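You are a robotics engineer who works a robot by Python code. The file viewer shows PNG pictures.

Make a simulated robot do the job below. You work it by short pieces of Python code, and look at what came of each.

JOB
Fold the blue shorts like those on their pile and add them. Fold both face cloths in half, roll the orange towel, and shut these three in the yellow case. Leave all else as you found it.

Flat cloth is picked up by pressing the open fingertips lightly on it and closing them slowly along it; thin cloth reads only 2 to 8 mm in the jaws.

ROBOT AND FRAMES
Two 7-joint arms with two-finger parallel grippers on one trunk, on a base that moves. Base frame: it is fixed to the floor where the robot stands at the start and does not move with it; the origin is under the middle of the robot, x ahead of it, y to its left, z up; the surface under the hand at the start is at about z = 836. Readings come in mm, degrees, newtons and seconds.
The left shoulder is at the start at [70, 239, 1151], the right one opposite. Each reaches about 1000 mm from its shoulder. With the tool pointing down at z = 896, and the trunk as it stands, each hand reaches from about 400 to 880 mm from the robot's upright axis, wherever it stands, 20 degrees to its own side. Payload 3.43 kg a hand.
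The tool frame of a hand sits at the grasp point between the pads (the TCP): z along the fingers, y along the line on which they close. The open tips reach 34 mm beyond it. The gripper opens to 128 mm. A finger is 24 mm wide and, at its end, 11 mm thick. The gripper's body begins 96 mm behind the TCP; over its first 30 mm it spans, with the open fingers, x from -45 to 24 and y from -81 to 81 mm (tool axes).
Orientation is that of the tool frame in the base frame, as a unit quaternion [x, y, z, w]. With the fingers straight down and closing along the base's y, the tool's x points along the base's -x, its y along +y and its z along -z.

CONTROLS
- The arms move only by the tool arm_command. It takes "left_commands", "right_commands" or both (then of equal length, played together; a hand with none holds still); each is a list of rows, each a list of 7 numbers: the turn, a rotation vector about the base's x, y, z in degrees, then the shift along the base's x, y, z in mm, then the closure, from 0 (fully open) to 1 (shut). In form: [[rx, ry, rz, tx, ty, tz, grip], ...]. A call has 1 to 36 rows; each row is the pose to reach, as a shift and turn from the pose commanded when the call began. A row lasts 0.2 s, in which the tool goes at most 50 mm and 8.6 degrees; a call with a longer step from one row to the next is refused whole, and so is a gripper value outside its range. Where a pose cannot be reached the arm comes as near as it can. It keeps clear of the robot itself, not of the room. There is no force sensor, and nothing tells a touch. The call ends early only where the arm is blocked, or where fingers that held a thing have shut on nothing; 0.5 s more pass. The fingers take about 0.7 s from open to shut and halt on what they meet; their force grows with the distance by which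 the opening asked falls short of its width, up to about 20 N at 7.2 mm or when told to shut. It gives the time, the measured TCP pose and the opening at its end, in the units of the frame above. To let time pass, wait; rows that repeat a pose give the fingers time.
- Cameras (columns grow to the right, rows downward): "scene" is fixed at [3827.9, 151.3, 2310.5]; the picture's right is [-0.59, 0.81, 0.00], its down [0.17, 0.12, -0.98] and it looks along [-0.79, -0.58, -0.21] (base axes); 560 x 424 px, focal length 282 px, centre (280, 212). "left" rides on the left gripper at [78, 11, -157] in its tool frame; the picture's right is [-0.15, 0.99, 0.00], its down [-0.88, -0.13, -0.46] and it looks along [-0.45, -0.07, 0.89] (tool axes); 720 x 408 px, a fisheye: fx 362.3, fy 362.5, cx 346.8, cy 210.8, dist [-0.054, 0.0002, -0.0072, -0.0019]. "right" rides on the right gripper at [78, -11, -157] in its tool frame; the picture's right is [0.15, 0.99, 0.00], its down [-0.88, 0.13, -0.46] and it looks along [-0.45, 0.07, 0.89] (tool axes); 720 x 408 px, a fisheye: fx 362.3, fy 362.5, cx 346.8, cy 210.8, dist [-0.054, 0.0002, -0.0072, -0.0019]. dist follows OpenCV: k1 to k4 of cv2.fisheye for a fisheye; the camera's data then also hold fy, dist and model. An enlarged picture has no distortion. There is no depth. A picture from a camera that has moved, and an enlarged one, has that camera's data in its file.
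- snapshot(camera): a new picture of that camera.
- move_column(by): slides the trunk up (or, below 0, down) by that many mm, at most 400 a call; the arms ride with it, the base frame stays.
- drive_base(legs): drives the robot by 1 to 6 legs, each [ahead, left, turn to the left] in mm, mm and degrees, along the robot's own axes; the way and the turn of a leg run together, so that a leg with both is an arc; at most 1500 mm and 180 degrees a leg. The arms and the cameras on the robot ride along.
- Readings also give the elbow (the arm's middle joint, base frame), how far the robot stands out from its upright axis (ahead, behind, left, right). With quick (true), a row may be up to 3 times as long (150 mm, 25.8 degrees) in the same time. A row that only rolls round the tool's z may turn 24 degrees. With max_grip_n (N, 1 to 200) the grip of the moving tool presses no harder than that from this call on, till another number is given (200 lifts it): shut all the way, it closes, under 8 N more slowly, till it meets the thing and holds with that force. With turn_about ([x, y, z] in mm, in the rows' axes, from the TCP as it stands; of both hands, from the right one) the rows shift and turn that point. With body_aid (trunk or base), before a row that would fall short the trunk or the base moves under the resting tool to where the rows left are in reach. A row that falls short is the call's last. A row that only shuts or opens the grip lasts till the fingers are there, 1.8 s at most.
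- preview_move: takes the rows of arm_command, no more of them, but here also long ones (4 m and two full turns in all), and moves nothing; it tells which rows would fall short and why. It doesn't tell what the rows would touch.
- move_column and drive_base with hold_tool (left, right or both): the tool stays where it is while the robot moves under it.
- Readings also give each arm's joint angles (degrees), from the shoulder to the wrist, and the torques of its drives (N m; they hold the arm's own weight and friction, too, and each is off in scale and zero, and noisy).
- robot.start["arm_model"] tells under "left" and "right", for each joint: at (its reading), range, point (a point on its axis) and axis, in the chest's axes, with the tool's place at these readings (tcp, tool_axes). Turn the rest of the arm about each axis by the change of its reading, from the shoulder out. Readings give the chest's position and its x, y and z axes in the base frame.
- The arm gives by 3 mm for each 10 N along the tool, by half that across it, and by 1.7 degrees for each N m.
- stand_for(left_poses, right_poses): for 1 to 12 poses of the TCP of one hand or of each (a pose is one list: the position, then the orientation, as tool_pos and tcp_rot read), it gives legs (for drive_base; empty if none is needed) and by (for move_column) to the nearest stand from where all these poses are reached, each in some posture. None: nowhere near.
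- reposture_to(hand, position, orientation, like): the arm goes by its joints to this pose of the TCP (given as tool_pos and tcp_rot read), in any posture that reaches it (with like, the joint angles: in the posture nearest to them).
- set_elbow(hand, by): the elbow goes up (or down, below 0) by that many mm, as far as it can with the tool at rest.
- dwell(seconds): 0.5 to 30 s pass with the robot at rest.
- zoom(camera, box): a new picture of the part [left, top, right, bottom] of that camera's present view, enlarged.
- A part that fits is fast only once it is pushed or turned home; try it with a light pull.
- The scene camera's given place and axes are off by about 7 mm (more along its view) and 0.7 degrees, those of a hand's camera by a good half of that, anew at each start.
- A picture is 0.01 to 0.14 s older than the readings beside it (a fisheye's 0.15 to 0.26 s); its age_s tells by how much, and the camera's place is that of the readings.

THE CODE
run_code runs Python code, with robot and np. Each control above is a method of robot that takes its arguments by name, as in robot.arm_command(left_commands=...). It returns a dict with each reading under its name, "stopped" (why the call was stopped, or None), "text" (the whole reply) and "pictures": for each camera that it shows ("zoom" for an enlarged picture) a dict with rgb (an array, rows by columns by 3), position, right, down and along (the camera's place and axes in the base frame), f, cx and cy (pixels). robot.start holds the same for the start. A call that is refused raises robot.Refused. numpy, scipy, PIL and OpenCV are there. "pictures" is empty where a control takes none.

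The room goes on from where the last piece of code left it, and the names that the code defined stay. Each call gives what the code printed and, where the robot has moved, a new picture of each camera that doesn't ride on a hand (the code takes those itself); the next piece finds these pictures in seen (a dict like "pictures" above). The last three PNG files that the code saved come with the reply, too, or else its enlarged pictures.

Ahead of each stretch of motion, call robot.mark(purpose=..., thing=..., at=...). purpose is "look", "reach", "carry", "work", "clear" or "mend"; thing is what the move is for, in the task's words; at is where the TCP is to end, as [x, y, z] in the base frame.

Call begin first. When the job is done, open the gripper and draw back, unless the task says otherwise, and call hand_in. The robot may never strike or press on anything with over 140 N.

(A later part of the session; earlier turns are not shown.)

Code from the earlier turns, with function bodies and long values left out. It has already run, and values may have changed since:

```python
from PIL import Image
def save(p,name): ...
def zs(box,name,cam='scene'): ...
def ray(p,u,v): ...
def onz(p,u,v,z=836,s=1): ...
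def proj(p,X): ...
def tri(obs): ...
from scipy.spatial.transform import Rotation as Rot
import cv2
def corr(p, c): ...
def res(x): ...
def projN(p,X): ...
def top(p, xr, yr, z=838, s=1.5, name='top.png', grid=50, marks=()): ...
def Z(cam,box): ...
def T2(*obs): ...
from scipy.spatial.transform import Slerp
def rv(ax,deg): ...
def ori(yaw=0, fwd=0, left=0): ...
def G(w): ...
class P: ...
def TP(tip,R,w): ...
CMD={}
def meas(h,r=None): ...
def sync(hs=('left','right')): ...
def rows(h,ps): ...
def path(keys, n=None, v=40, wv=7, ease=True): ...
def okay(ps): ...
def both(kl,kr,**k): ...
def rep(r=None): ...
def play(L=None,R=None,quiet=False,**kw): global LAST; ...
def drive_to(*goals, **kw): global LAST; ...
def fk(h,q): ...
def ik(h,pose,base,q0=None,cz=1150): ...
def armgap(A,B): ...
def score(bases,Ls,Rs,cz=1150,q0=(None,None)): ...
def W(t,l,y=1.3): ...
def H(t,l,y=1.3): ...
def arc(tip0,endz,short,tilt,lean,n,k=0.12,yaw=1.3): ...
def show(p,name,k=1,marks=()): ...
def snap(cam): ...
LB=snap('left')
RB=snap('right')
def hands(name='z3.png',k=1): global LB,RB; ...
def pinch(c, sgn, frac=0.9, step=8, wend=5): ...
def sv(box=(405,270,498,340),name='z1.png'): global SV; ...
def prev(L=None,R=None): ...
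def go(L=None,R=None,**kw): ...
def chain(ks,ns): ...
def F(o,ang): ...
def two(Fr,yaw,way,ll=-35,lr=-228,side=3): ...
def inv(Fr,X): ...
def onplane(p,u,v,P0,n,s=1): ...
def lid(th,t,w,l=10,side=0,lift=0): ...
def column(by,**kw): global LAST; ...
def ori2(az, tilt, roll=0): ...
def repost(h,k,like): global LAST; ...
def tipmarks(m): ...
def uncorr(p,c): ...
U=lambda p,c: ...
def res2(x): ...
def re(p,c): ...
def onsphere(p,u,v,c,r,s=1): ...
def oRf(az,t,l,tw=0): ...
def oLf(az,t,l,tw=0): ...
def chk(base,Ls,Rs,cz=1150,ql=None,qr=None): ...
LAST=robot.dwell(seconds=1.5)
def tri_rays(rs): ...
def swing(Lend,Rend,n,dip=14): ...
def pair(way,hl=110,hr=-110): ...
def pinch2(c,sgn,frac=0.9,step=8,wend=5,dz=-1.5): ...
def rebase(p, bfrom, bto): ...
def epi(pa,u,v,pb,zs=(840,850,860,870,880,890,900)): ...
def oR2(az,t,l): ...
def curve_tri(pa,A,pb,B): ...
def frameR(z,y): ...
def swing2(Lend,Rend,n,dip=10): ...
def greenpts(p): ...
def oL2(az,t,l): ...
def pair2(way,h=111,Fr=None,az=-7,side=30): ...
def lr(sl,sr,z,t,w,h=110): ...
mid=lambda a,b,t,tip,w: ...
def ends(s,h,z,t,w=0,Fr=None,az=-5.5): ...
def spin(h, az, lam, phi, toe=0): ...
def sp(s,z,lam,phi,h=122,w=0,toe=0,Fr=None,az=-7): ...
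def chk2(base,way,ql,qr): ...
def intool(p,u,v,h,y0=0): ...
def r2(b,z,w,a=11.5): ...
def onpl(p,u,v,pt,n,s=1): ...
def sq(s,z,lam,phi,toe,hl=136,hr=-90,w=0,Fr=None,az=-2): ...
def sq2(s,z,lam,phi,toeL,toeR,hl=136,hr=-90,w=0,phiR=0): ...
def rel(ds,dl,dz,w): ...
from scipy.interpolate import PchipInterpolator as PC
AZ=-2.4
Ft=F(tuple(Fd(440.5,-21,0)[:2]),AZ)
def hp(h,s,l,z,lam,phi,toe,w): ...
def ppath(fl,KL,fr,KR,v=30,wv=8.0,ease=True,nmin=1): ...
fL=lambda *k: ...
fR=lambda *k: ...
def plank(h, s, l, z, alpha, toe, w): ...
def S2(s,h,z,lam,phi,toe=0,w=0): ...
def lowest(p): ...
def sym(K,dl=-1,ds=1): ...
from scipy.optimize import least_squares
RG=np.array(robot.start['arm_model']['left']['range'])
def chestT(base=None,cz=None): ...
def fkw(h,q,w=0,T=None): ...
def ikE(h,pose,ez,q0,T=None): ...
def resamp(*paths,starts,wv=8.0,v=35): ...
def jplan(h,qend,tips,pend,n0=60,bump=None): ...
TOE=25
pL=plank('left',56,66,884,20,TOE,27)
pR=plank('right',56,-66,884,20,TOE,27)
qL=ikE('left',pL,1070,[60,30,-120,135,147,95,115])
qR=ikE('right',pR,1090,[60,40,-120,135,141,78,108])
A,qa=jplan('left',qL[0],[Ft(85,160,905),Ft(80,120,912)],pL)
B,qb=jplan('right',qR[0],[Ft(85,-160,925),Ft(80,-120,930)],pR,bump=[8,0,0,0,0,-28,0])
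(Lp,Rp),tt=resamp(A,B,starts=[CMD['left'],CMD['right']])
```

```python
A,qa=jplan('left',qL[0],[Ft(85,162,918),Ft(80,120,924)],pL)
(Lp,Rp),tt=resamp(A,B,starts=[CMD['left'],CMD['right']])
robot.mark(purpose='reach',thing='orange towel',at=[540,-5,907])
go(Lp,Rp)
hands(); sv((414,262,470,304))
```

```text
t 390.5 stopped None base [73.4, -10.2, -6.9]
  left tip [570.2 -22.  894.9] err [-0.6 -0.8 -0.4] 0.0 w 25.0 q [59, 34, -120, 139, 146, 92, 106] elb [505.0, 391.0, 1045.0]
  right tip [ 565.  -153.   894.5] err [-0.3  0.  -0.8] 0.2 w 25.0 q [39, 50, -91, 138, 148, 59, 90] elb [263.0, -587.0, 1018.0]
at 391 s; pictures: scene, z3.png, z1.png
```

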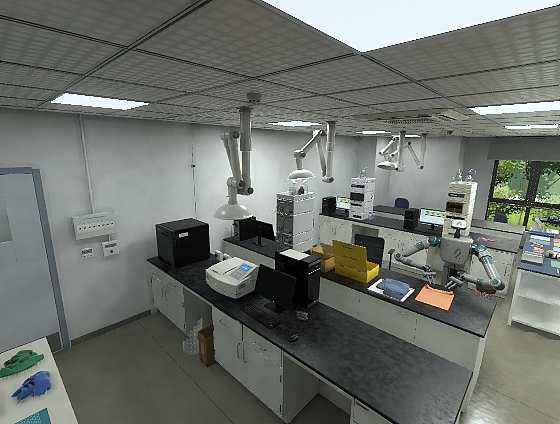

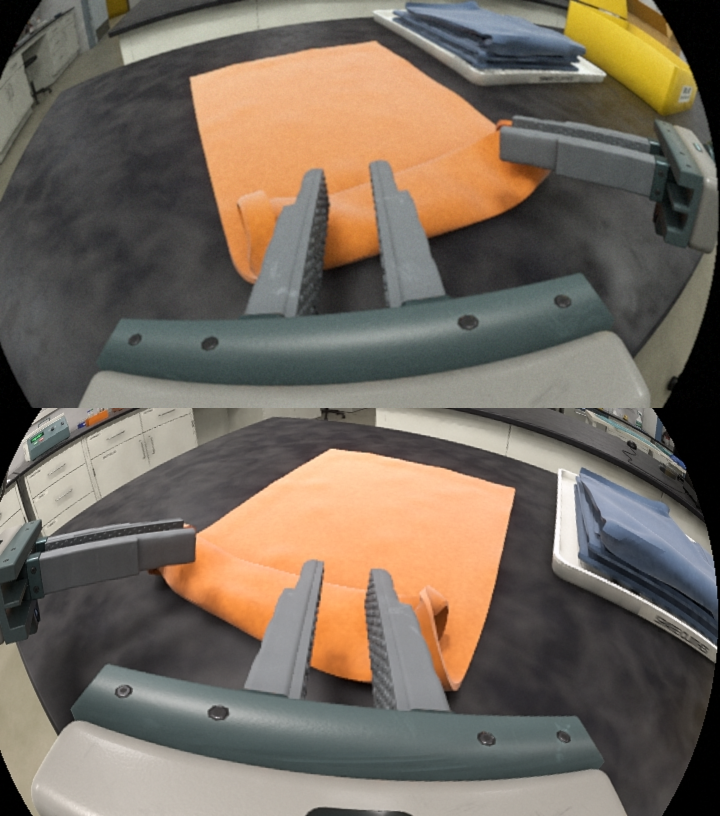

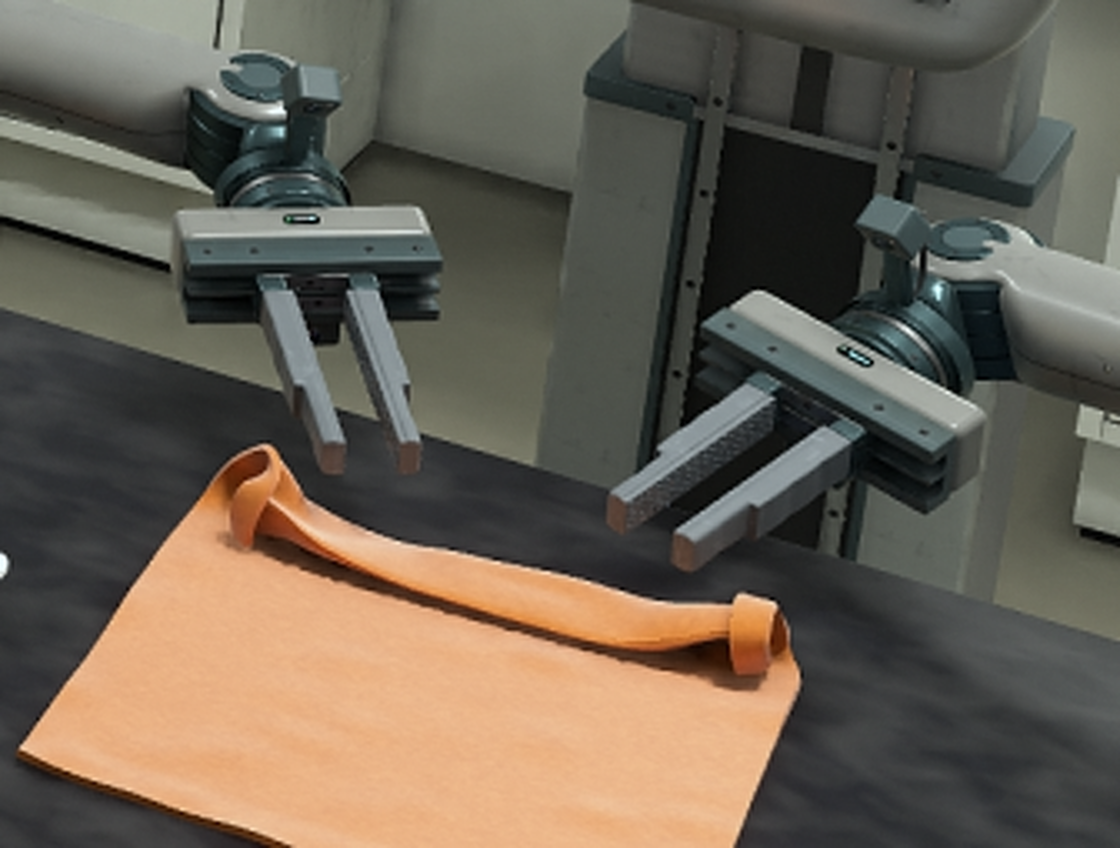

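```python
def topF(p,Fr,sr,lr,z,k=2.5,name='top.png',grid=50):
    s=np.arange(sr[1],sr[0],-1/k); l=np.arange(lr[1],lr[0],-1/k); Lg,Sg=np.meshgrid(l,s)
    o=Fr(0,0,0); es=Fr(1,0,0)-o; el=Fr(0,1,0)-o
    X=o+Sg[...,None]*es+Lg[...,None]*el; X[...,2]=z
    uv=projN(p,X); uv=np.array(uv)
    if uv.shape[0]==2 and uv.ndim==3: U,V=uv
    else: uv=uv.reshape(X.shape[0],X.shape[1],-1); U,V=uv[...,0],uv[...,1]
    im=cv2.remap(np.ascontiguousarray(p['rgb']),U.astype(np.float32),V.astype(np.float32),cv2.INTER_CUBIC); ov=im.copy()
    for g in range(int(np.ceil(sr[0]/grid))*grid,int(sr[1]),grid):
        y=int((sr[1]-g)*k); cv2.line(ov,(0,y),(im.shape[1],y),(0,255,255),1); cv2.putText(ov,str(g),(2,y-2),0,0.45,(0,255,255),1)
    for g in range(int(np.ceil(lr[0]/grid))*grid,int(lr[1]),grid):
        x=int((lr[1]-g)*k); cv2.line(ov,(x,0),(x,im.shape[0]),(0,255,255),1); cv2.putText(ov,str(g),(x+2,14),0,0.45,(0,255,255),1)
    return cv2.addWeighted(im,0.45,ov,0.55,0)
a=topF(LB,Ft,(0,150),(-180,180),855,3); b=topF(RB,Ft,(0,150),(-180,180),855,3)
Image.fromarray(np.vstack([a,b])).save('top.png')
print([inv(Ft,onz(LB,u,v,840)) for u,v in [(190,77),(377,41)]],[inv(Ft,onz(RB,u,v,840)) for u,v in [(331,41),(515,80)]])
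```

```text
[array([442.6, 139.7, 840. ]), array([ 430.1, -169.5,  840. ])] [array([427.7, 140.6, 840. ]), array([ 427.7, -156.3,  840. ])]
at 391 s; pictures: top.png
```

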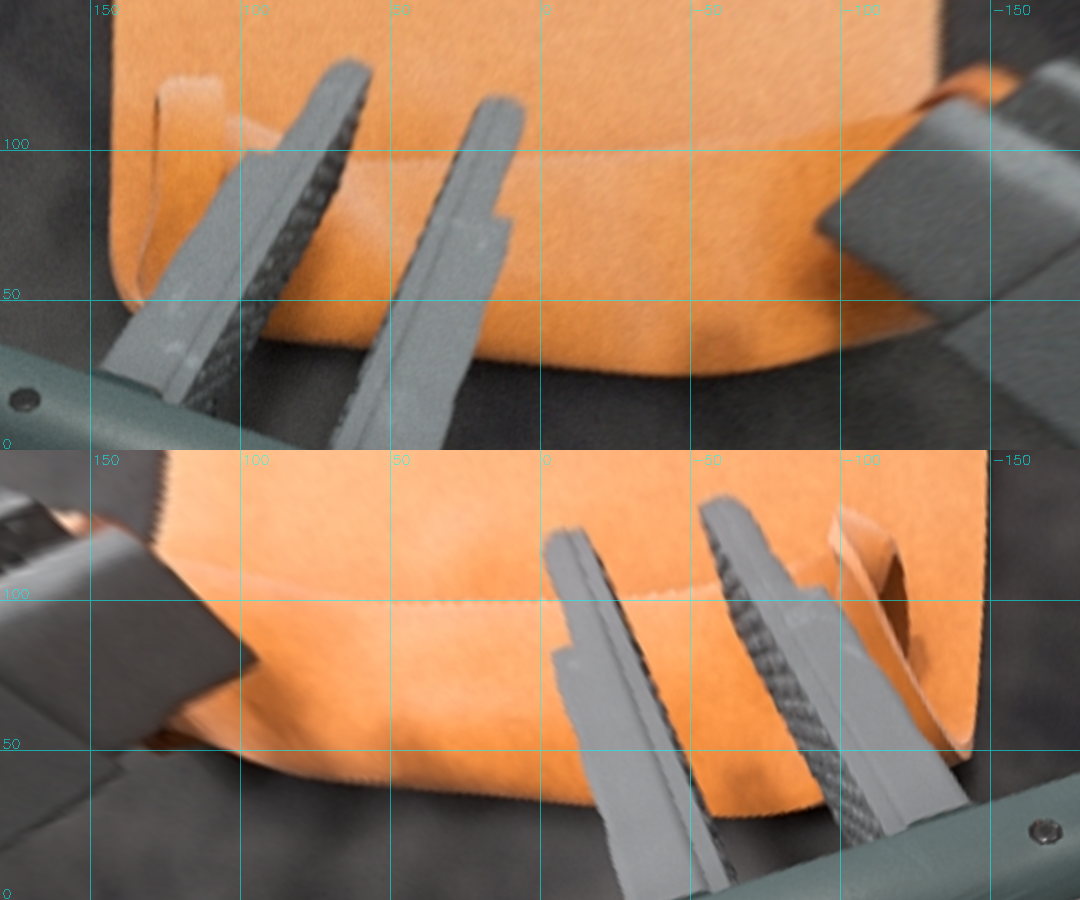

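```python
def pk(s,z,al=20,toe=25,l=66,w=27,ds=0,dl=0,dzr=0): return plank('left',s+ds,l+dl,z,al,toe,w),plank('right',s-ds,-l+dl,z+dzr,al,toe,w)
def gop(ks,**k):
    Lp,Rp=both([CMD['left']]+[a for a,b in ks],[CMD['right']]+[b for a,b in ks],**k); go(Lp,Rp)
robot.mark(purpose='work',thing='orange towel',at=[605,-8,873])
gop([pk(56,862),pk(62,851),pk(85,850),pk(125,850)],v=15)
hands(); sv((418,270,466,306))
```

```text
t 392.9 stopped None base [73.4, -10.2, -6.9]
  left tip [639.6 -24.2 861.5] err [-0.2 -0.1  0.2] 0.0 w 25.0 q [62, 35, -118, 128, 149, 79, 113] elb [512.0, 400.0, 1065.0]
  right tip [ 633.8 -156.2  861.2] err [-0.6 -0.2 -0.1] 0.2 w 25.0 q [43, 47, -90, 126, 150, 51, 95] elb [290.0, -572.9, 1018.0]
at 393 s; pictures: scene, z3.png, z1.png
```

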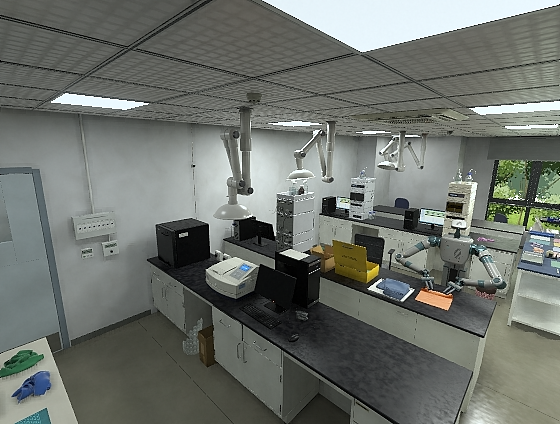

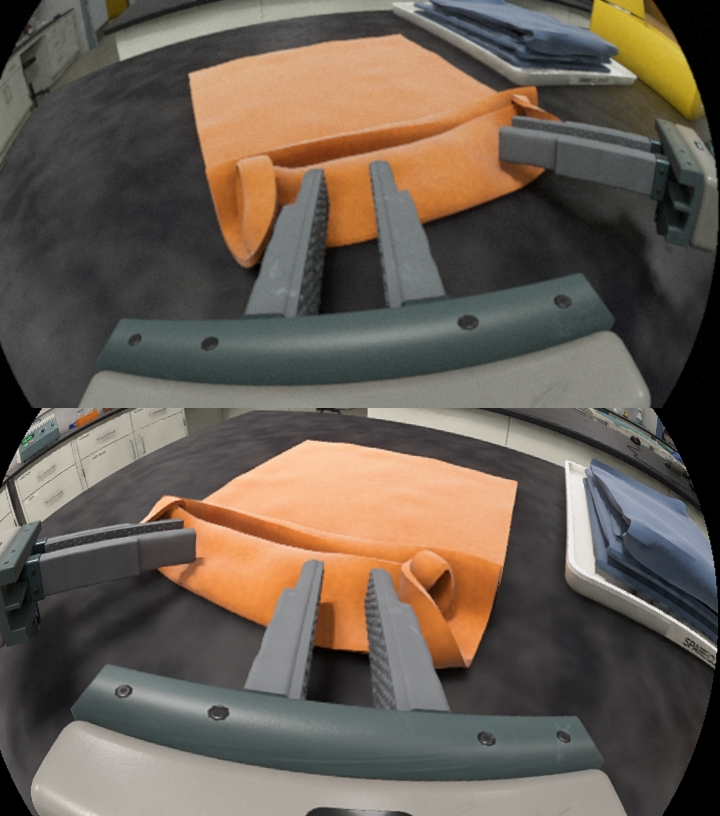

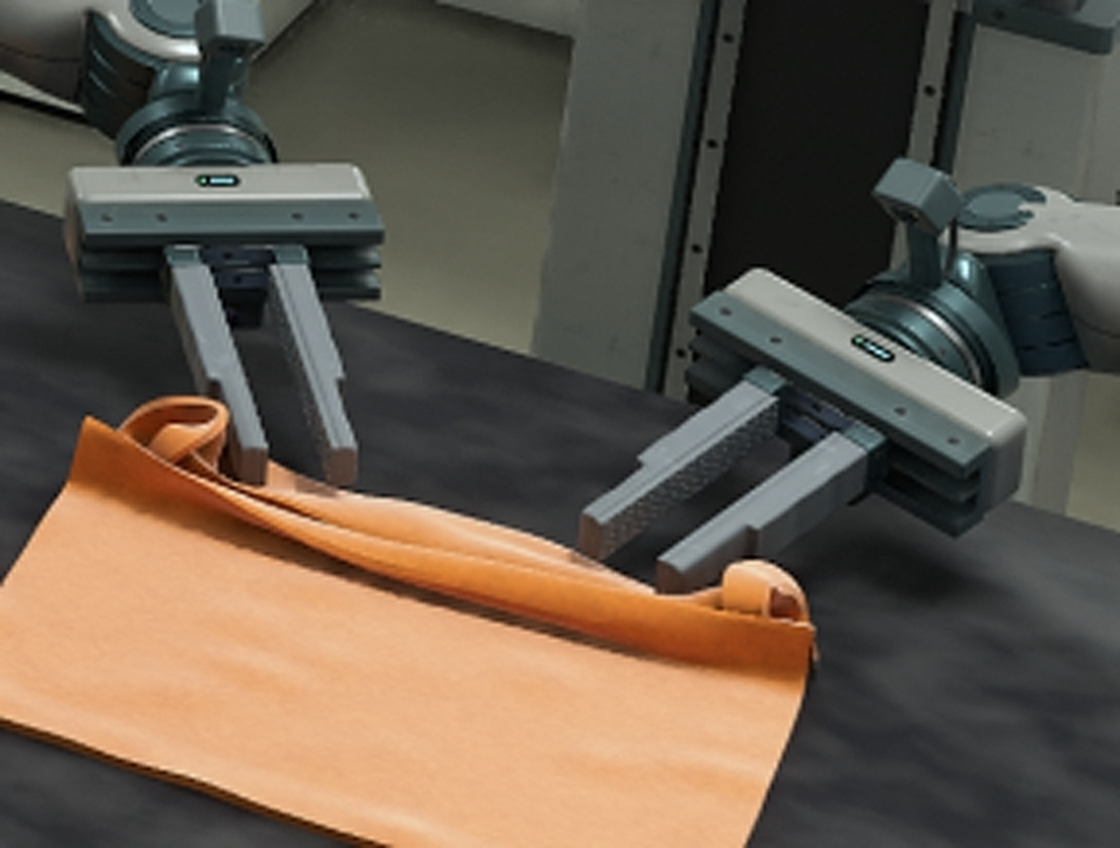

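```python
def fo(h,t,side,cam):
    # closing axis in the towel's long vertical plane; t>0: fingers point away from robot; side: lean outward; cam +1 outer, -1 inner
    sg=1 if h=='left' else -1
    z=np.array([0,0,-1.]); x=np.array([0,sg*cam*1.0,0]); R0=Rot.from_matrix(np.stack([x,np.cross(z,x),z],1))
    return Rot.from_euler('z',AZ,degrees=True)*Rot.from_euler('y',-t,degrees=True)*Rot.from_euler('x',-sg*side,degrees=True)*R0
print(fo('left',45,10,1).as_matrix().round(2))
def chk3(h,poses,q0,cz=None,base=None):
    q=q0
    for p in poses:
        r=ik(h,p,base or tuple(LAST['robot x, y, heading']),q,cz or LAST['chest position'][2]); q=r[0]
        print('  ',round(r[1]),np.round(q).astype(int).tolist(),'elb',r[2][3].round().tolist(),'wr',r[2][5].round().tolist())
for side in (10,25):
  for h,cam,q0 in (('left',1,[80,40,-110,130,100,-20,-30]),('left',-1,[80,40,-110,130,100,-20,150]),('right',1,[70,45,-100,130,100,-20,0]),('right',-1,[70,45,-100,130,-100,50,0])):
    sg=1 if h=='left' else -1
    print(h,'cam',cam,'side',side)
    chk3(h,[TP(Ft(s,sg*70,z),fo(h,t,side,cam),30) for s,z,t in [(60,850,50),(62,875,25),(65,895,0),(75,890,-30),(90,870,-60)]],q0)
```

```text
[[ 0.16  0.71  0.69]
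 [ 0.98 -0.03 -0.2 ]
 [-0.12  0.71 -0.7 ]]
left cam 1 side 10
   0 [60, 26, -109, 137, -1, -104, 20] elb [533.0, 333.0, 1042.0] wr [369.0, 38.0, 1021.0]
   0 [67, 30, -91, 134, 40, -92, 14] elb [553.0, 360.0, 1102.0] wr [463.0, 34.0, 1116.0]
   0 [69, 31, -79, 119, 75, -88, 0] elb [558.0, 365.0, 1122.0] wr [578.0, 29.0, 1161.0]
   0 [66, 25, -73, 89, 100, -98, -18] elb [563.0, 322.0, 1096.0] wr [721.0, 23.0, 1120.0]
   0 [67, 11, -83, 46, 121, -114, -38] elb [574.0, 219.0, 1090.0] wr [833.0, 19.0, 1003.0]
left cam -1 side 10
   0 [34, 28, -80, 137, -11, -101, 171] elb [421.0, 359.0, 928.0] wr [369.0, 38.0, 1021.0]
   0 [41, 24, -61, 134, 31, -110, 170] elb [468.0, 333.0, 957.0] wr [463.0, 34.0, 1116.0]
   0 [47, 21, -50, 119, 62, -114, 169] elb [503.0, 310.0, 987.0] wr [578.0, 29.0, 1161.0]
   0 [54, 19, -52, 89, 87, -114, 163] elb [534.0, 288.0, 1023.0] wr [721.0, 23.0, 1120.0]
   0 [67, 11, -83, 46, 121, -114, 142] elb [574.0, 219.0, 1090.0] wr [833.0, 19.0, 1003.0]
right cam 1 side 10
   0 [57, 38, -104, 139, -4, -87, 8] elb [383.0, -531.0, 1051.0] wr [360.0, -195.0, 1021.0]
   0 [69, 38, -92, 135, 43, -81, 2] elb [420.0, -536.0, 1125.0] wr [453.0, -199.0, 1116.0]
   0 [73, 35, -83, 117, 79, -84, -14] elb [444.0, -518.0, 1148.0] wr [568.0, -204.0, 1161.0]
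   0 [71, 25, -79, 86, 103, -99, -30] elb [478.0, -455.0, 1125.0] wr [711.0, -210.0, 1120.0]
   0 [77, 5, -115, 36, 139, -114, -58] elb [530.0, -312.0, 1141.0] wr [823.0, -215.0, 1003.0]
right cam -1 side 10
   45 [97, 6, -146, 139, -163, 88, 60] elb [541.0, -332.0, 1276.0] wr [371.0, -150.0, 1047.0]
   0 [111, 16, -146, 135, -150, 48, 48] elb [500.0, -408.0, 1378.0] wr [453.0, -199.0, 1116.0]
   0 [106, 28, -127, 117, -88, 48, -11] elb [477.0, -477.0, 1339.0] wr [568.0, -204.0, 1161.0]
   0 [92, 23, -114, 86, -55, 77, -40] elb [505.0, -445.0, 1250.0] wr [711.0, -210.0, 1120.0]
   0 [77, 5, -115, 36, -41, 114, -58] elb [530.0, -312.0, 1141.0] wr [823.0, -215.0, 1003.0]
left cam 1 side 25
   0 [46, 40, -94, 139, -9, -77, 5] elb [455.0, 436.0, 1007.0] wr [388.0, 105.0, 1007.0]
   0 [59, 41, -85, 136, 36, -73, 4] elb [503.0, 438.0, 1079.0] wr [474.0, 101.0, 1097.0]
   0 [64, 40, -76, 122, 75, -73, -7] elb [522.0, 428.0, 1107.0] wr [581.0, 97.0, 1140.0]
   0 [62, 32, -70, 94, 104, -85, -22] elb [537.0, 379.0, 1083.0] wr [713.0, 91.0, 1102.0]
   0 [59, 19, -69, 57, 120, -106, -31] elb [550.0, 285.0, 1050.0] wr [817.0, 87.0, 992.0]
left cam -1 side 25
   0 [31, 39, -77, 139, -7, -76, 171] elb [394.0, 439.0, 954.0] wr [388.0, 105.0, 1007.0]
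   0 [43, 38, -65, 136, 37, -83, 171] elb [456.0, 424.0, 998.0] wr [474.0, 101.0, 1097.0]
   0 [49, 35, -56, 122, 70, -88, 168] elb [492.0, 402.0, 1026.0] wr [581.0, 97.0, 1140.0]
   0 [51, 27, -52, 94, 94, -98, 161] elb [514.0, 352.0, 1021.0] wr [713.0, 91.0, 1102.0]
   0 [53, 16, -53, 57, 108, -114, 153] elb [533.0, 268.0, 1017.0] wr [817.0, 87.0, 992.0]
right cam 1 side 25
   0 [46, 50, -90, 137, -2, -58, -3] elb [294.0, -590.0, 1043.0] wr [373.0, -263.0, 1007.0]
   0 [63, 49, -87, 133, 45, -60, -11] elb [356.0, -588.0, 1114.0] wr [459.0, -267.0, 1097.0]
   0 [69, 43, -81, 117, 84, -69, -24] elb [396.0, -564.0, 1136.0] wr [565.0, -271.0, 1140.0]
   0 [68, 32, -78, 88, 110, -88, -35] elb [445.0, -501.0, 1115.0] wr [698.0, -277.0, 1102.0]
   0 [65, 15, -78, 46, 121, -114, -44] elb [492.0, -383.0, 1079.0] wr [802.0, -281.0, 992.0]
right cam -1 side 25
   0 [3, 33, -34, 137, -163, 64, -53] elb [143.0, -478.0, 883.0] wr [373.0, -263.0, 1007.0]
   0 [23, 30, -33, 133, -136, 93, -43] elb [267.0, -473.0, 910.0] wr [459.0, -267.0, 1097.0]
   0 [35, 24, -31, 117, -113, 110, -34] elb [352.0, -445.0, 943.0] wr [565.0, -271.0, 1140.0]
   0 [48, 22, -41, 88, -92, 114, -31] elb [417.0, -433.0, 996.0] wr [697.0, -277.0, 1102.0]
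   0 [65, 15, -78, 46, -59, 114, -44] elb [491.0, -383.0, 1079.0] wr [802.0, -281.0, 992.0]
at 393 s; pictures: none, as the robot has not moved
```

```python
robot.mark(purpose='mend',thing='orange towel',at=[535,-5,900])
gop([pk(90,850),pk(56,850)],v=17)
gop([pk(56,866),pk(60,885)],v=18)
hands(); sv((418,270,466,306))
a=topF(LB,Ft,(0,150),(-180,180),850,3); b=topF(RB,Ft,(0,150),(-180,180),850,3)
Image.fromarray(np.vstack([a,b])).save('top.png')
```

```text
t 394.5 stopped None base [73.4, -10.2, -6.9]
  left tip [571.2 -21.3 860.8] err [ 0.4 -0.2 -0.4] 0.1 w 25.0 q [56, 34, -120, 134, 143, 89, 109] elb [495.0, 393.0, 1030.0]
  right tip [ 565.5 -153.   860.6] err [ 0.2  0.  -0.7] 0.2 w 25.0 q [36, 49, -91, 133, 143, 56, 93] elb [252.0, -581.0, 1003.0]
t 395.4 stopped None base [73.4, -10.2, -6.9]
  left tip [574.8 -21.5 895.2] err [-0.  -0.2 -0.9] 0.2 w 25.0 q [60, 34, -119, 139, 147, 91, 106] elb [506.0, 393.0, 1047.0]
  right tip [ 568.3 -153.4  895.7] err [-1.  -0.2 -0.6] 0.2 w 25.0 q [40, 50, -91, 138, 149, 59, 90] elb [266.0, -587.0, 1019.0]
at 395 s; pictures: scene, z3.png, z1.png, top.png
```

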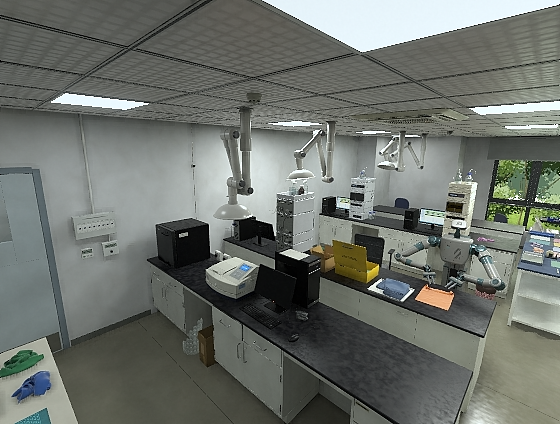

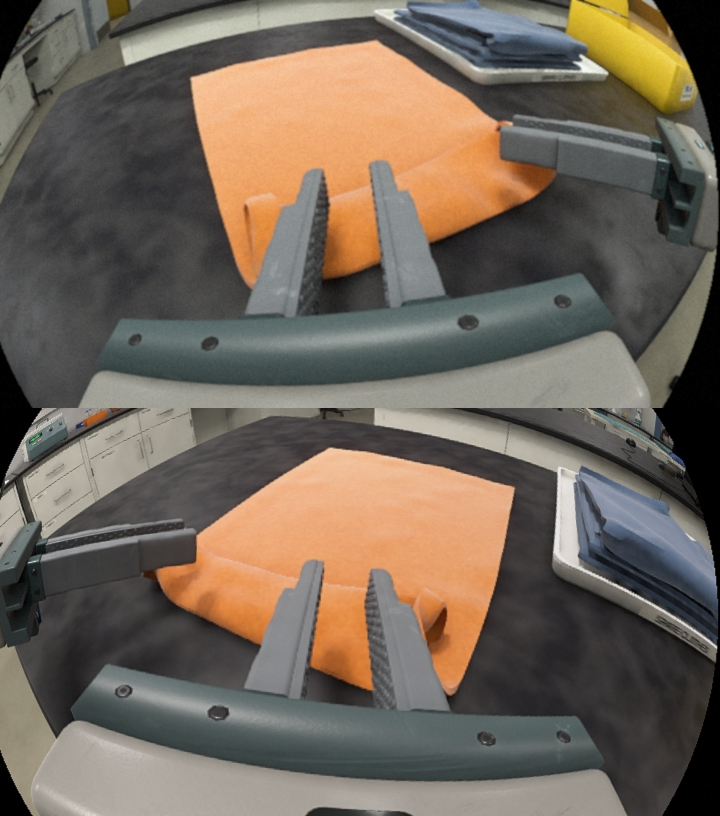

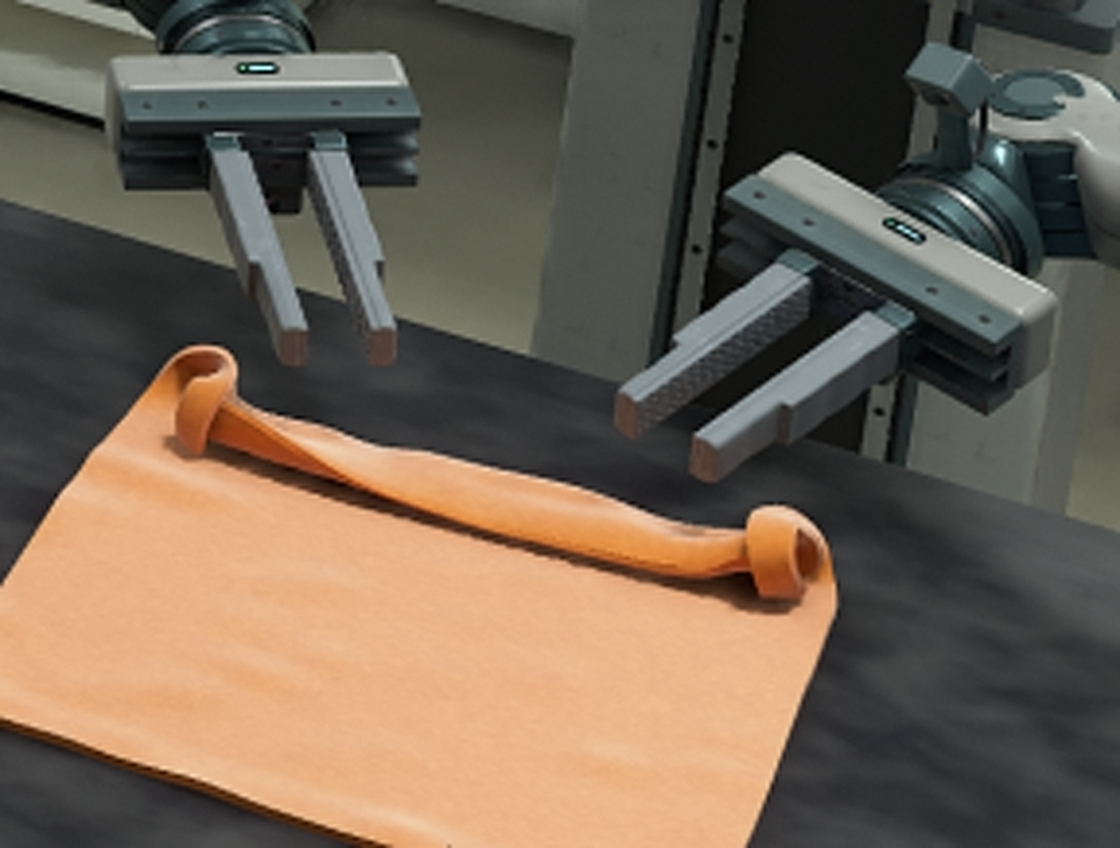

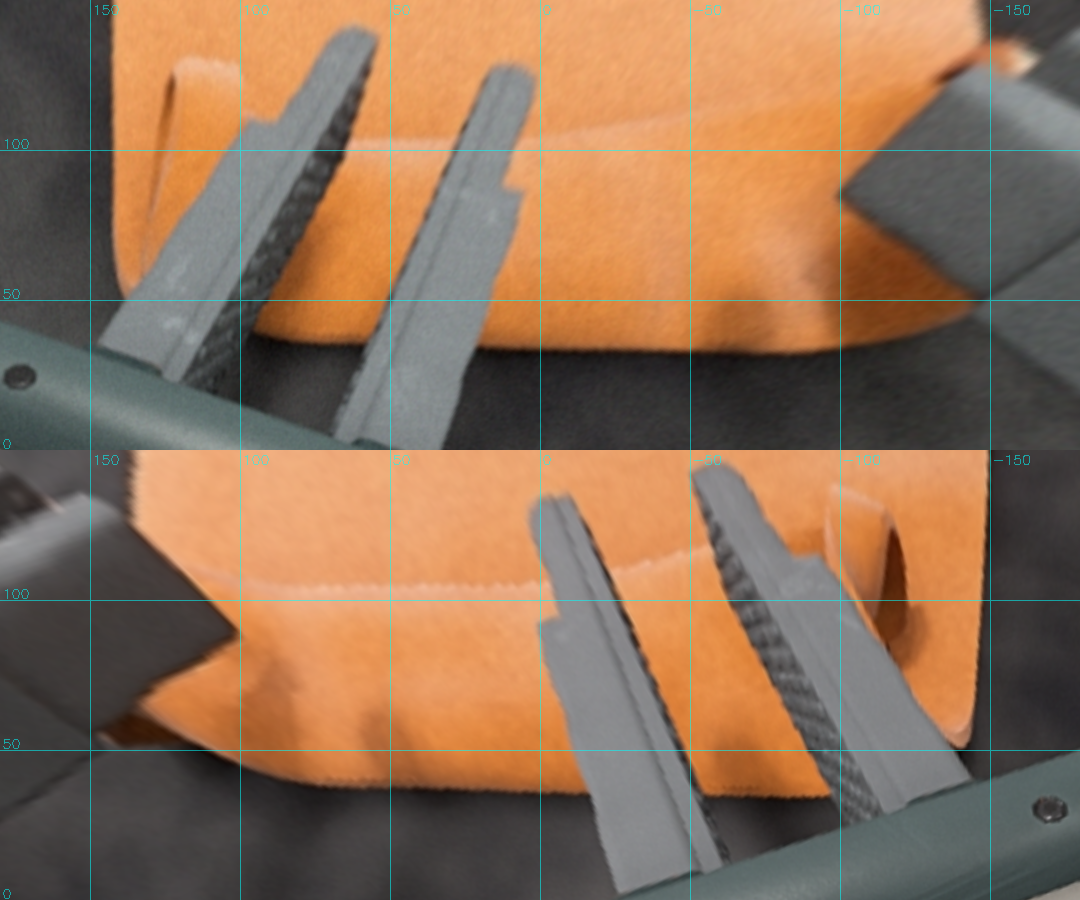

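```python
import inspect, time
sv((418,270,466,306))
hands()
print(CMD['left'].tip(), CMD['right'].tip())
print({k:v for k,v in LAST.items() if k not in ('pictures','text')})
```

```text
[574.87 -21.37 896.28] [ 569.34 -153.25  896.28]
{'stopped': None, 't': 395.4, 'left_tool_pos': [546.5, -6.0, 905.9], 'left_tcp_rot': [0.798, -0.141, 0.555, 0.188], 'left_gripper_width': 25.0, 'left_joint angles': [59.5, 34.0, -119.0, 138.8, 146.7, 91.1, 106.4], 'left_joint torques': [13.59, -1.39, 3.09, 7.95, -1.45, 0.36, 0.33], 'left_elbow': [506.0, 393.0, 1047.0], 'right_tool_pos': [538.8, -166.6, 906.2], 'right_tcp_rot': [0.802, 0.106, 0.563, -0.167], 'right_gripper_width': 25.0, 'right_joint angles': [39.9, 50.0, -91.2, 137.9, 148.6, 59.3, 90.5], 'right_joint torques': [15.46, 10.93, 7.56, 6.39, -0.91, 0.43, -0.1], 'right_elbow': [266.0, -587.0, 1019.0], "left joints allow a turn about the tool's z of": [300.0, -140.0], "right joints allow a turn about the tool's z of": [110.0, -300.0], 'trunk travel left (down, up)': [-730.0, 210.0], 'robot x, y, heading': [73.4, -10.2, -6.9], 'stands out': [520.0, 300.0, 540.0, 620.0], 'chest position': [75.3, -13.1, 1248.9], 'chest axes': [[0.9927, -0.1208, -0.0029], [0.1208, 0.9927, 0.0004], [0.0029, -0.0007, 1.0]]}
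at 395 s; pictures: z1.png, z3.png
```

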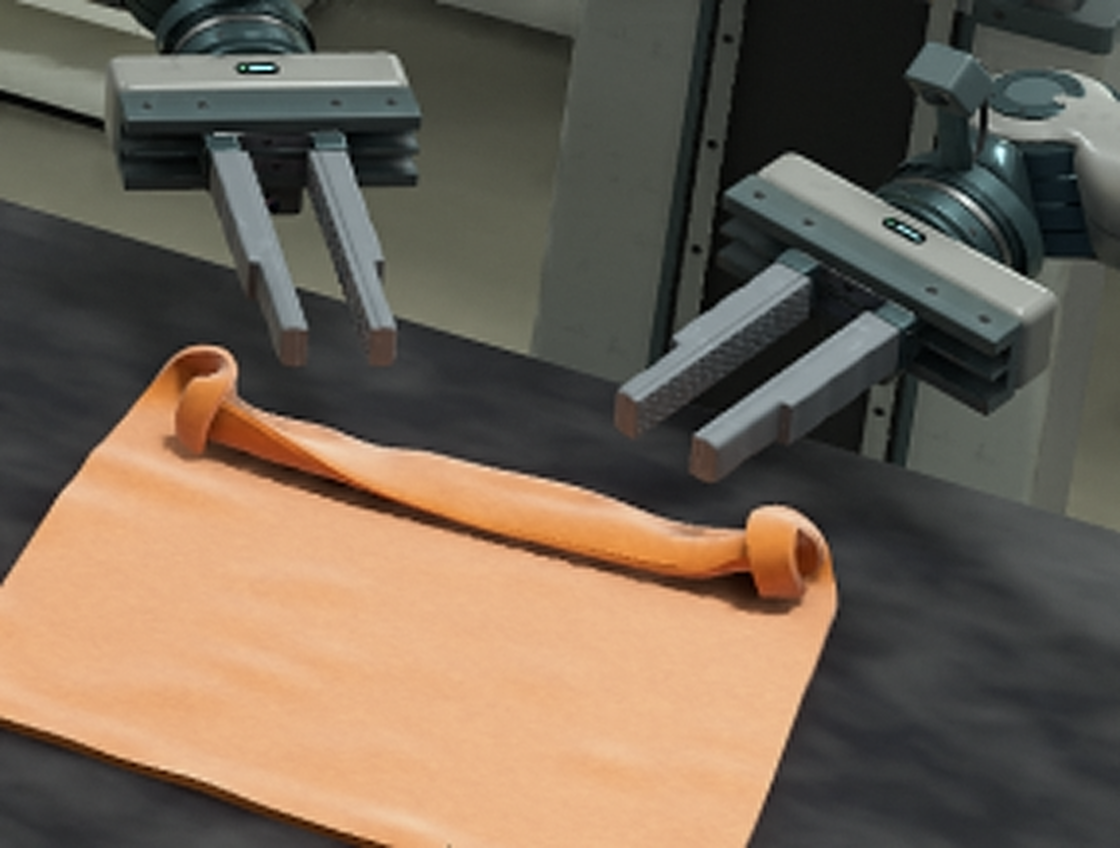

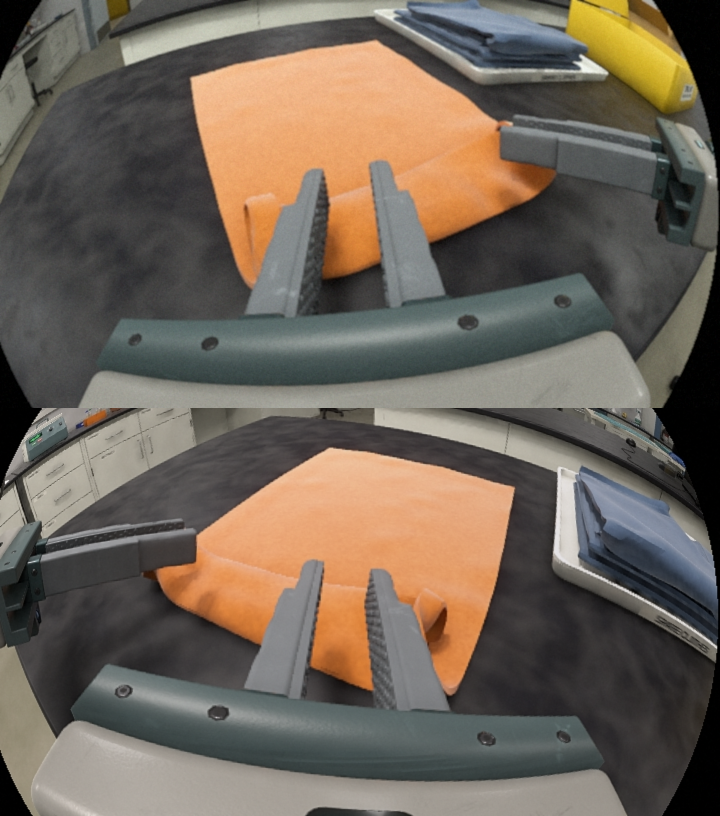

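```python
a=Z('left',[210,170,330,300]); b=Z('right',[385,160,505,290]); c=Z('right',[120,110,240,210]); d=Z('left',[460,100,580,200])
def sq(p,w=520):
    im=Image.fromarray(p['rgb']); return np.array(im.resize((w,int(w*im.size[1]/im.size[0])),Image.LANCZOS))
def hs(*ims):
    H=max(i.shape[0] for i in ims); return np.hstack([np.pad(i,((0,H-i.shape[0]),(0,0),(0,0))) for i in ims])
Image.fromarray(np.vstack([hs(sq(a),sq(b)),hs(sq(c),sq(d))])).save('z2.png')
e=Z('scene',[420,280,436,294]); f_=Z('scene',[444,287,460,301])
Image.fromarray(hs(sq(e),sq(f_))).save('z1.png')
```

```text
at 395 s; pictures: z2.png, z1.png
```

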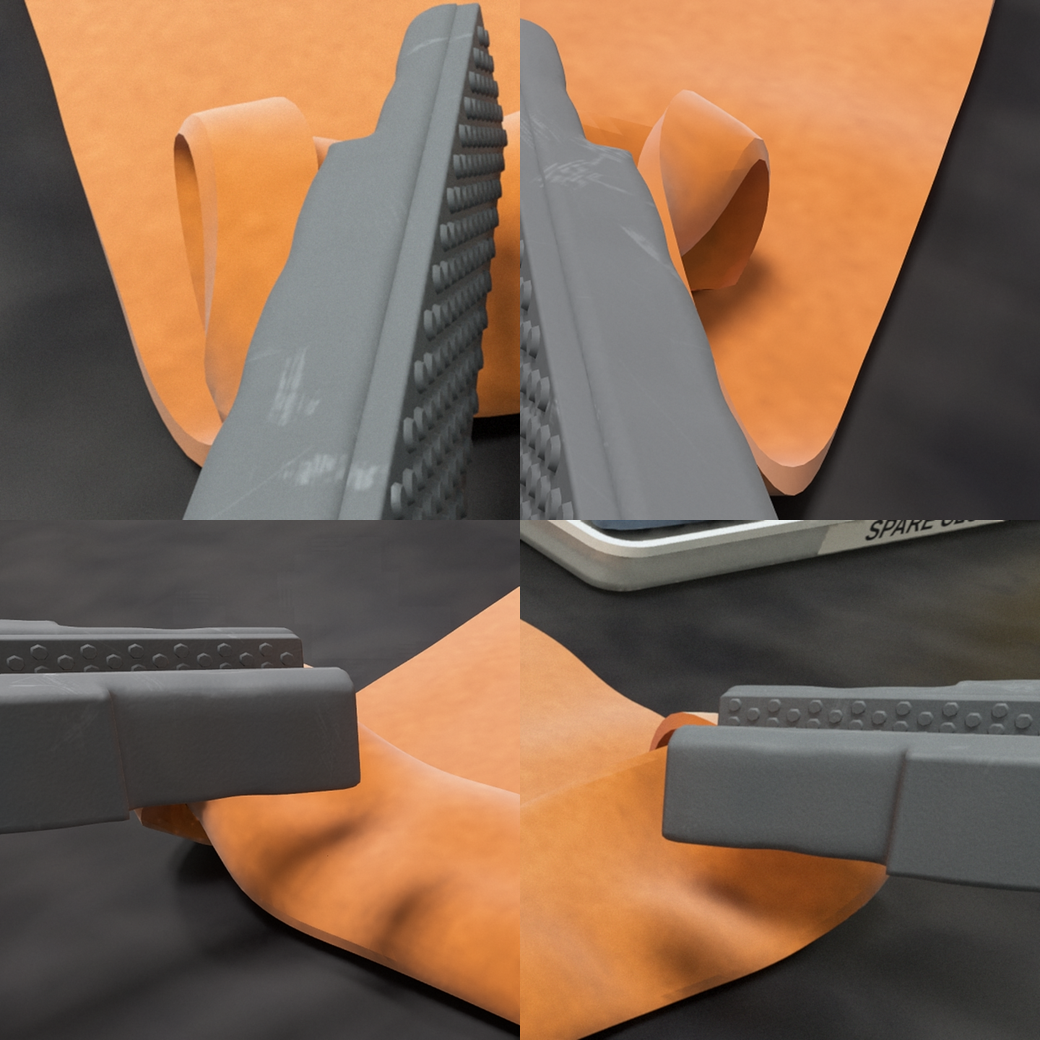

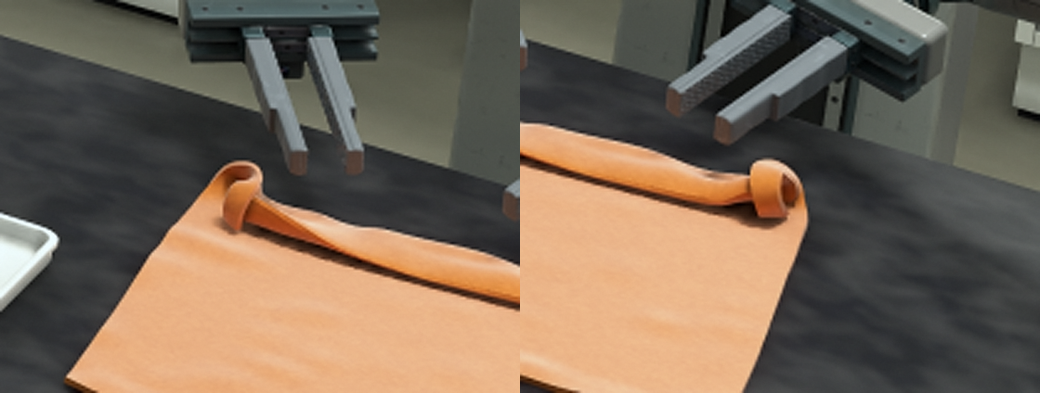

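```python
def fp(h,s,z,t,w,l=72,side=15,cam=1):
    sg=1 if h=='left' else -1
    return TP(Ft(s,sg*l-3,z),fo(h,t,side,cam),w)
for side in (12,18):
  for h,q0 in (('left',[60,34,-100,120,40,-85,0]),('right',[50,45,-90,120,40,-85,0])):
    print(h,'side',side)
    q=np.array(q0,float)
    for t,s in ((50,70),(25,75),(0,80),(-25,90),(-50,100),(-58,110)):
        p=fp(h,s,852,t,30,side=side)
        q,e,pts=ikE(h,p,1120,q)
        print('  t',t,'e',round(e,1),np.round(q).astype(int).tolist(),'elb',pts[3].round().tolist(),'wr',pts[5].round().tolist(),'low',lowest(p).round().tolist())
```

```text
left side 12
  t 50 e 0.0 [74, 22, -123, 137, 4, -99, 35] elb [576.0, 304.0, 1120.0] wr [381.0, 46.0, 1022.0] low [437.0, 38.0, 868.0]
  t 25 e 0.0 [71, 31, -98, 132, 38, -83, 16] elb [556.0, 369.0, 1120.0] wr [477.0, 42.0, 1091.0] low [463.0, 37.0, 928.0]
  t 0 e 0.0 [69, 32, -86, 115, 72, -79, -4] elb [555.0, 373.0, 1120.0] wr [593.0, 37.0, 1116.0] low [674.0, 28.0, 974.0]
  t -25 e 0.0 [70, 27, -84, 90, 100, -85, -22] elb [568.0, 335.0, 1120.0] wr [715.0, 32.0, 1091.0] low [728.0, 26.0, 928.0]
  t -50 e 0.0 [72, 16, -93, 57, 125, -99, -39] elb [584.0, 254.0, 1120.0] wr [815.0, 28.0, 1022.0] low [758.0, 24.0, 868.0]
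  t -58 e 0.0 [73, 8, -103, 39, 136, -107, -49] elb [585.0, 198.0, 1120.0] wr [847.0, 26.0, 992.0] low [769.0, 24.0, 848.0]
right side 12
  t 50 e 0.0 [71, 37, -120, 139, -3, -82, 21] elb [425.0, -529.0, 1120.0] wr [370.0, -210.0, 1022.0] low [427.0, -207.0, 868.0]
  t 25 e 0.0 [68, 40, -94, 131, 41, -75, -1] elb [409.0, -546.0, 1120.0] wr [466.0, -214.0, 1091.0] low [453.0, -208.0, 928.0]
  t 0 e 0.0 [68, 36, -83, 113, 76, -80, -19] elb [431.0, -521.0, 1120.0] wr [583.0, -219.0, 1116.0] low [502.0, -210.0, 974.0]
  t -25 e 0.0 [70, 27, -83, 86, 100, -92, -34] elb [470.0, -467.0, 1120.0] wr [704.0, -224.0, 1091.0] low [718.0, -219.0, 928.0]
  t -50 e 0.0 [72, 13, -93, 49, 119, -108, -50] elb [513.0, -368.0, 1120.0] wr [805.0, -228.0, 1022.0] low [748.0, -220.0, 868.0]
  t -58 e 0.1 [78, -3, -142, 23, 162, -114, -71] elb [532.0, -268.0, 1135.0] wr [836.0, -230.0, 992.0] low [759.0, -221.0, 848.0]
left side 18
  t 50 e 0.0 [73, 27, -124, 138, -2, -91, 33] elb [567.0, 341.0, 1120.0] wr [388.0, 73.0, 1017.0] low [443.0, 50.0, 865.0]
  t 25 e 0.0 [70, 36, -99, 132, 36, -75, 14] elb [543.0, 400.0, 1120.0] wr [481.0, 69.0, 1085.0] low [466.0, 49.0, 923.0]
  t 0 e 0.0 [69, 36, -86, 116, 73, -72, -6] elb [544.0, 399.0, 1120.0] wr [594.0, 64.0, 1109.0] low [674.0, 41.0, 968.0]
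  t -25 e 0.0 [70, 30, -85, 92, 103, -79, -24] elb [560.0, 359.0, 1120.0] wr [713.0, 59.0, 1085.0] low [726.0, 38.0, 923.0]
  t -50 e 0.0 [72, 19, -94, 60, 128, -94, -40] elb [581.0, 281.0, 1120.0] wr [811.0, 55.0, 1017.0] low [754.0, 37.0, 865.0]
  t -58 e 0.0 [73, 12, -103, 44, 139, -102, -47] elb [585.0, 230.0, 1120.0] wr [842.0, 54.0, 988.0] low [765.0, 37.0, 845.0]
right side 18
  t 50 e 0.0 [70, 42, -118, 138, -6, -72, 18] elb [395.0, -559.0, 1120.0] wr [375.0, -238.0, 1017.0] low [431.0, -220.0, 865.0]
  t 25 e 0.0 [67, 44, -93, 131, 42, -66, -5] elb [386.0, -568.0, 1120.0] wr [468.0, -241.0, 1085.0] low [455.0, -221.0, 923.0]
  t 0 e 0.0 [68, 39, -83, 113, 78, -73, -23] elb [415.0, -540.0, 1120.0] wr [581.0, -246.0, 1109.0] low [501.0, -222.0, 968.0]
  t -25 e 0.0 [70, 30, -83, 87, 103, -87, -36] elb [458.0, -486.0, 1120.0] wr [700.0, -251.0, 1085.0] low [715.0, -231.0, 923.0]
  t -50 e 0.0 [72, 16, -94, 52, 124, -104, -50] elb [506.0, -391.0, 1120.0] wr [798.0, -255.0, 1017.0] low [743.0, -233.0, 865.0]
  t -58 e 0.0 [74, 6, -109, 29, 138, -113, -61] elb [523.0, -317.0, 1120.0] wr [829.0, -257.0, 988.0] low [754.0, -233.0, 845.0]
at 395 s; pictures: none, as the robot has not moved
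```

```python
class Strip:
    def __init__(S,pts,Lg=12,mub=0.3,muc=0.6,muf=0.9,ds=6.0,th=4.3,L=497):
        pts=np.array(pts,float); d=np.r_[0,np.cumsum(np.linalg.norm(np.diff(pts,axis=0),axis=1))]
        S.N=N=int(round(L/ds))+1; S.ds=ds=L/(N-1); u=np.arange(N)*ds
        S.x=np.interp(u,d,pts[:,0])+1j*np.interp(u,d,pts[:,1]); S.v=np.zeros(N,complex)
        S.B=9810/ds*Lg**3; S.mu=(mub,muc,muf); S.th=th; S.xi=np.zeros((N,N)); S.xb=np.zeros(N); S.xf=np.zeros((2,N)); S.g=None; S.log=[]
    def copy(S):
        import copy; return copy.deepcopy(S)
    def run(S,keys,dt=2e-4):
        # keys: (duration, s, z, t, w): tip centre, tilt (t>0 fingers point to +s), opening
        N=S.N; ds=S.ds; th=S.th; ks=4e6; kc=2.5e6; kt=1.5e6; x=S.x; v=S.v; I0,J0=np.meshgrid(np.arange(N),np.arange(N-1),indexing='ij'); far=(I0<J0-1)|(I0>J0+2)
        for key in keys:
            n=int(key[0]/dt); g1=None if len(key)==1 else np.array(key[1:],float); g0=S.g if S.g is not None else g1; pl=None
            for k in range(n):
                if k%20==0:
                    I,J=np.nonzero((np.abs(x[:,None]-0.5*(x[1:]+x[:-1])[None,:])<ds/2+th+1.5)&far)
                e=x[1:]-x[:-1]; l=np.abs(e); tn=e/l; dv=v[1:]-v[:-1]
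                f=np.zeros(N,complex)-9810j-8*v
                fs=(ks*(l-ds)+400*(dv*tn.conj()).real)*tn; f[:-1]+=fs; f[1:]-=fs
                om=(dv*tn.conj()).imag/l; M=S.B/ds*(np.angle(tn[1:]*tn[:-1].conj())+0.004*(om[1:]-om[:-1]))
                Q=np.zeros(N-1); Q[:-1]+=M; Q[1:]-=M; fq=Q/l*1j*tn; f[1:]+=fq; f[:-1]-=fq
                Nn=np.maximum(0,kc*(th/2-x.imag)-300*v.imag)*(x.imag<th/2); lim=S.mu[0]*Nn/kt; S.xb=np.clip(S.xb+v.real*dt,-lim,lim); f+=1j*Nn-kt*S.xb
                if len(I):
                    a0=((x[I]-x[J])*tn[J].conj()).real/l[J]; a=np.clip(a0,0,1); r=x[I]-x[J]-a*e[J]; d=np.abs(r)+1e-9; nn=r/d
                    vr=(v[I]-v[J]*(1-a)-v[J+1]*a)*nn.conj(); Nn=np.maximum(0,0.5*kc*(th-d)-100*vr.real)*(d<th); lim=S.mu[1]*Nn/(0.5*kt)
                    xi=np.clip(S.xi[I,J]+vr.imag*dt,-lim,lim); S.xi[I,J]=xi; fc=(Nn-0.5j*kt*xi)*nn
                    idx=np.r_[I,J,J+1]; ww=np.r_[fc,-fc*(1-a),-fc*a]; f+=np.bincount(idx,ww.real,N)+1j*np.bincount(idx,ww.imag,N)
                if g1 is not None:
                    g=g0+(g1-g0)*(k+1)/n; zf=-1j*np.exp(1j*np.radians(g[2])); yf=zf*1j
                    c=g[0]+1j*g[1]+np.array([-1,1])[:,None]*(g[3]/2+5.5)*yf-65*zf
                    q=(x[None,:]-c)*zf.conjugate(); du=np.abs(q.real)-63.5; dw=np.abs(q.imag)-4
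                    o=np.maximum(du,0)*np.sign(q.real)+1j*np.maximum(dw,0)*np.sign(q.imag); d=np.abs(o)
                    nn=np.where(d>1e-6,o/(d+1e-9),np.where(du>dw,np.sign(q.real),1j*np.sign(q.imag)))*zf; d=d+np.minimum(0,np.maximum(du,dw))-1.5
                    vf=0 if pl is None else ((c+q*zf)-(pl[0]+q*pl[1]))/dt; pl=(c,zf)
                    vr=(v[None,:]-vf)*nn.conj(); Nn=np.maximum(0,kc*(th/2-d)-200*vr.real)*(d<th/2); lim=S.mu[2]*Nn/kt
                    S.xf=np.clip(S.xf+vr.imag*dt,-lim,lim); f+=((Nn-1j*kt*S.xf)*nn).sum(0)
                v+=f*dt; x+=v*dt
            S.g=g1; S.log.append((x.copy(),None if g1 is None else g1.copy()))
        return S
    def stat(S):
        x=S.x; up=np.nonzero(x.imag>S.th*1.2)[0]; X=x[:up.max()+1]; tn=np.diff(x); turn=abs(np.angle(tn[1:]*tn[:-1].conj()).sum())/2/np.pi
        return dict(s0=round(X.real.min()-2.1,1),s1=round(X.real.max()+2.1,1),h=round(X.imag.max()+2.1,1),turns=round(turn,2),end=round(x[-1].real,1))
def draw(logs,name='z2.png',cols=5,k=1.9,W=150,H=90):
    ims=[]
    for x,g in logs:
        c=x[:20].real.mean()-W/2; im=np.full((int(H*k),int(W*k),3),255,np.uint8); T=lambda z: np.stack([(z.real-c)*k,(H-6-z.imag)*k],-1).round().astype(np.int32)
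        cv2.line(im,(0,int((H-6)*k)),(int(W*k),int((H-6)*k)),(0,0,0),1)
        cv2.polylines(im,[T(x)],False,(240,140,60),int(3.2*k),cv2.LINE_AA); cv2.polylines(im,[T(x)],False,(90,30,0),1,cv2.LINE_AA)
        if g is not None:
            zf=-1j*np.exp(1j*np.radians(g[2])); yf=zf*1j
            for sg in (-1,1):
                a=g[0]+1j*g[1]+sg*g[3]/2*yf; cv2.fillPoly(im,[T(np.array([a,a+sg*11*yf,a+sg*11*yf-130*zf,a-130*zf]))],(110,115,125))
        for s in range(int(c//20+1)*20,int(c+W),20): cv2.putText(im,str(s),(int((s-c)*k)-8,int(H*k)-1),0,0.3,(0,0,200),1)
        cv2.rectangle(im,(0,0),(im.shape[1]-1,im.shape[0]-1),(180,180,180),1); ims.append(im)
    while len(ims)%cols: ims.append(np.full_like(ims[0],255))
    Image.fromarray(np.vstack([np.hstack(ims[i:i+cols]) for i in range(0,len(ims),cols)])).save(name)
arc=lambda c,r,a0,a1: [(c[0]+r*np.cos(a),c[1]+r*np.sin(a)) for a in np.radians(np.linspace(a0,a1,12))]
pts0=[(68,6.5)]+arc((91,13.5),7,-90,90)+arc((51,11.3),9.2,90,270)+[(600,2.15)]
t0=time.time(); S0=Strip(pts0,Lg=12).run([(0.3,),(0.5,)]); print(S0.stat(),time.time()-t0)
S1=Strip(pts0,Lg=15).run([(0.3,),(0.5,)]); print(S1.stat())
S2=Strip(pts0,Lg=9).run([(0.3,),(0.5,)]); print(S2.stat())
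draw(S0.log+S1.log+S2.log,cols=4)
```

```text
{'s0': np.float64(38.1), 's1': np.float64(99.5), 'h': np.float64(19.6), 'turns': np.float64(1.0), 'end': np.float64(434.3)} 0.38072729110717773
{'s0': np.float64(29.6), 's1': np.float64(90.6), 'h': np.float64(24.9), 'turns': np.float64(1.0), 'end': np.float64(434.3)}
{'s0': np.float64(38.2), 's1': np.float64(101.2), 'h': np.float64(16.4), 'turns': np.float64(1.0), 'end': np.float64(434.3)}
at 395 s; pictures: z2.png
```

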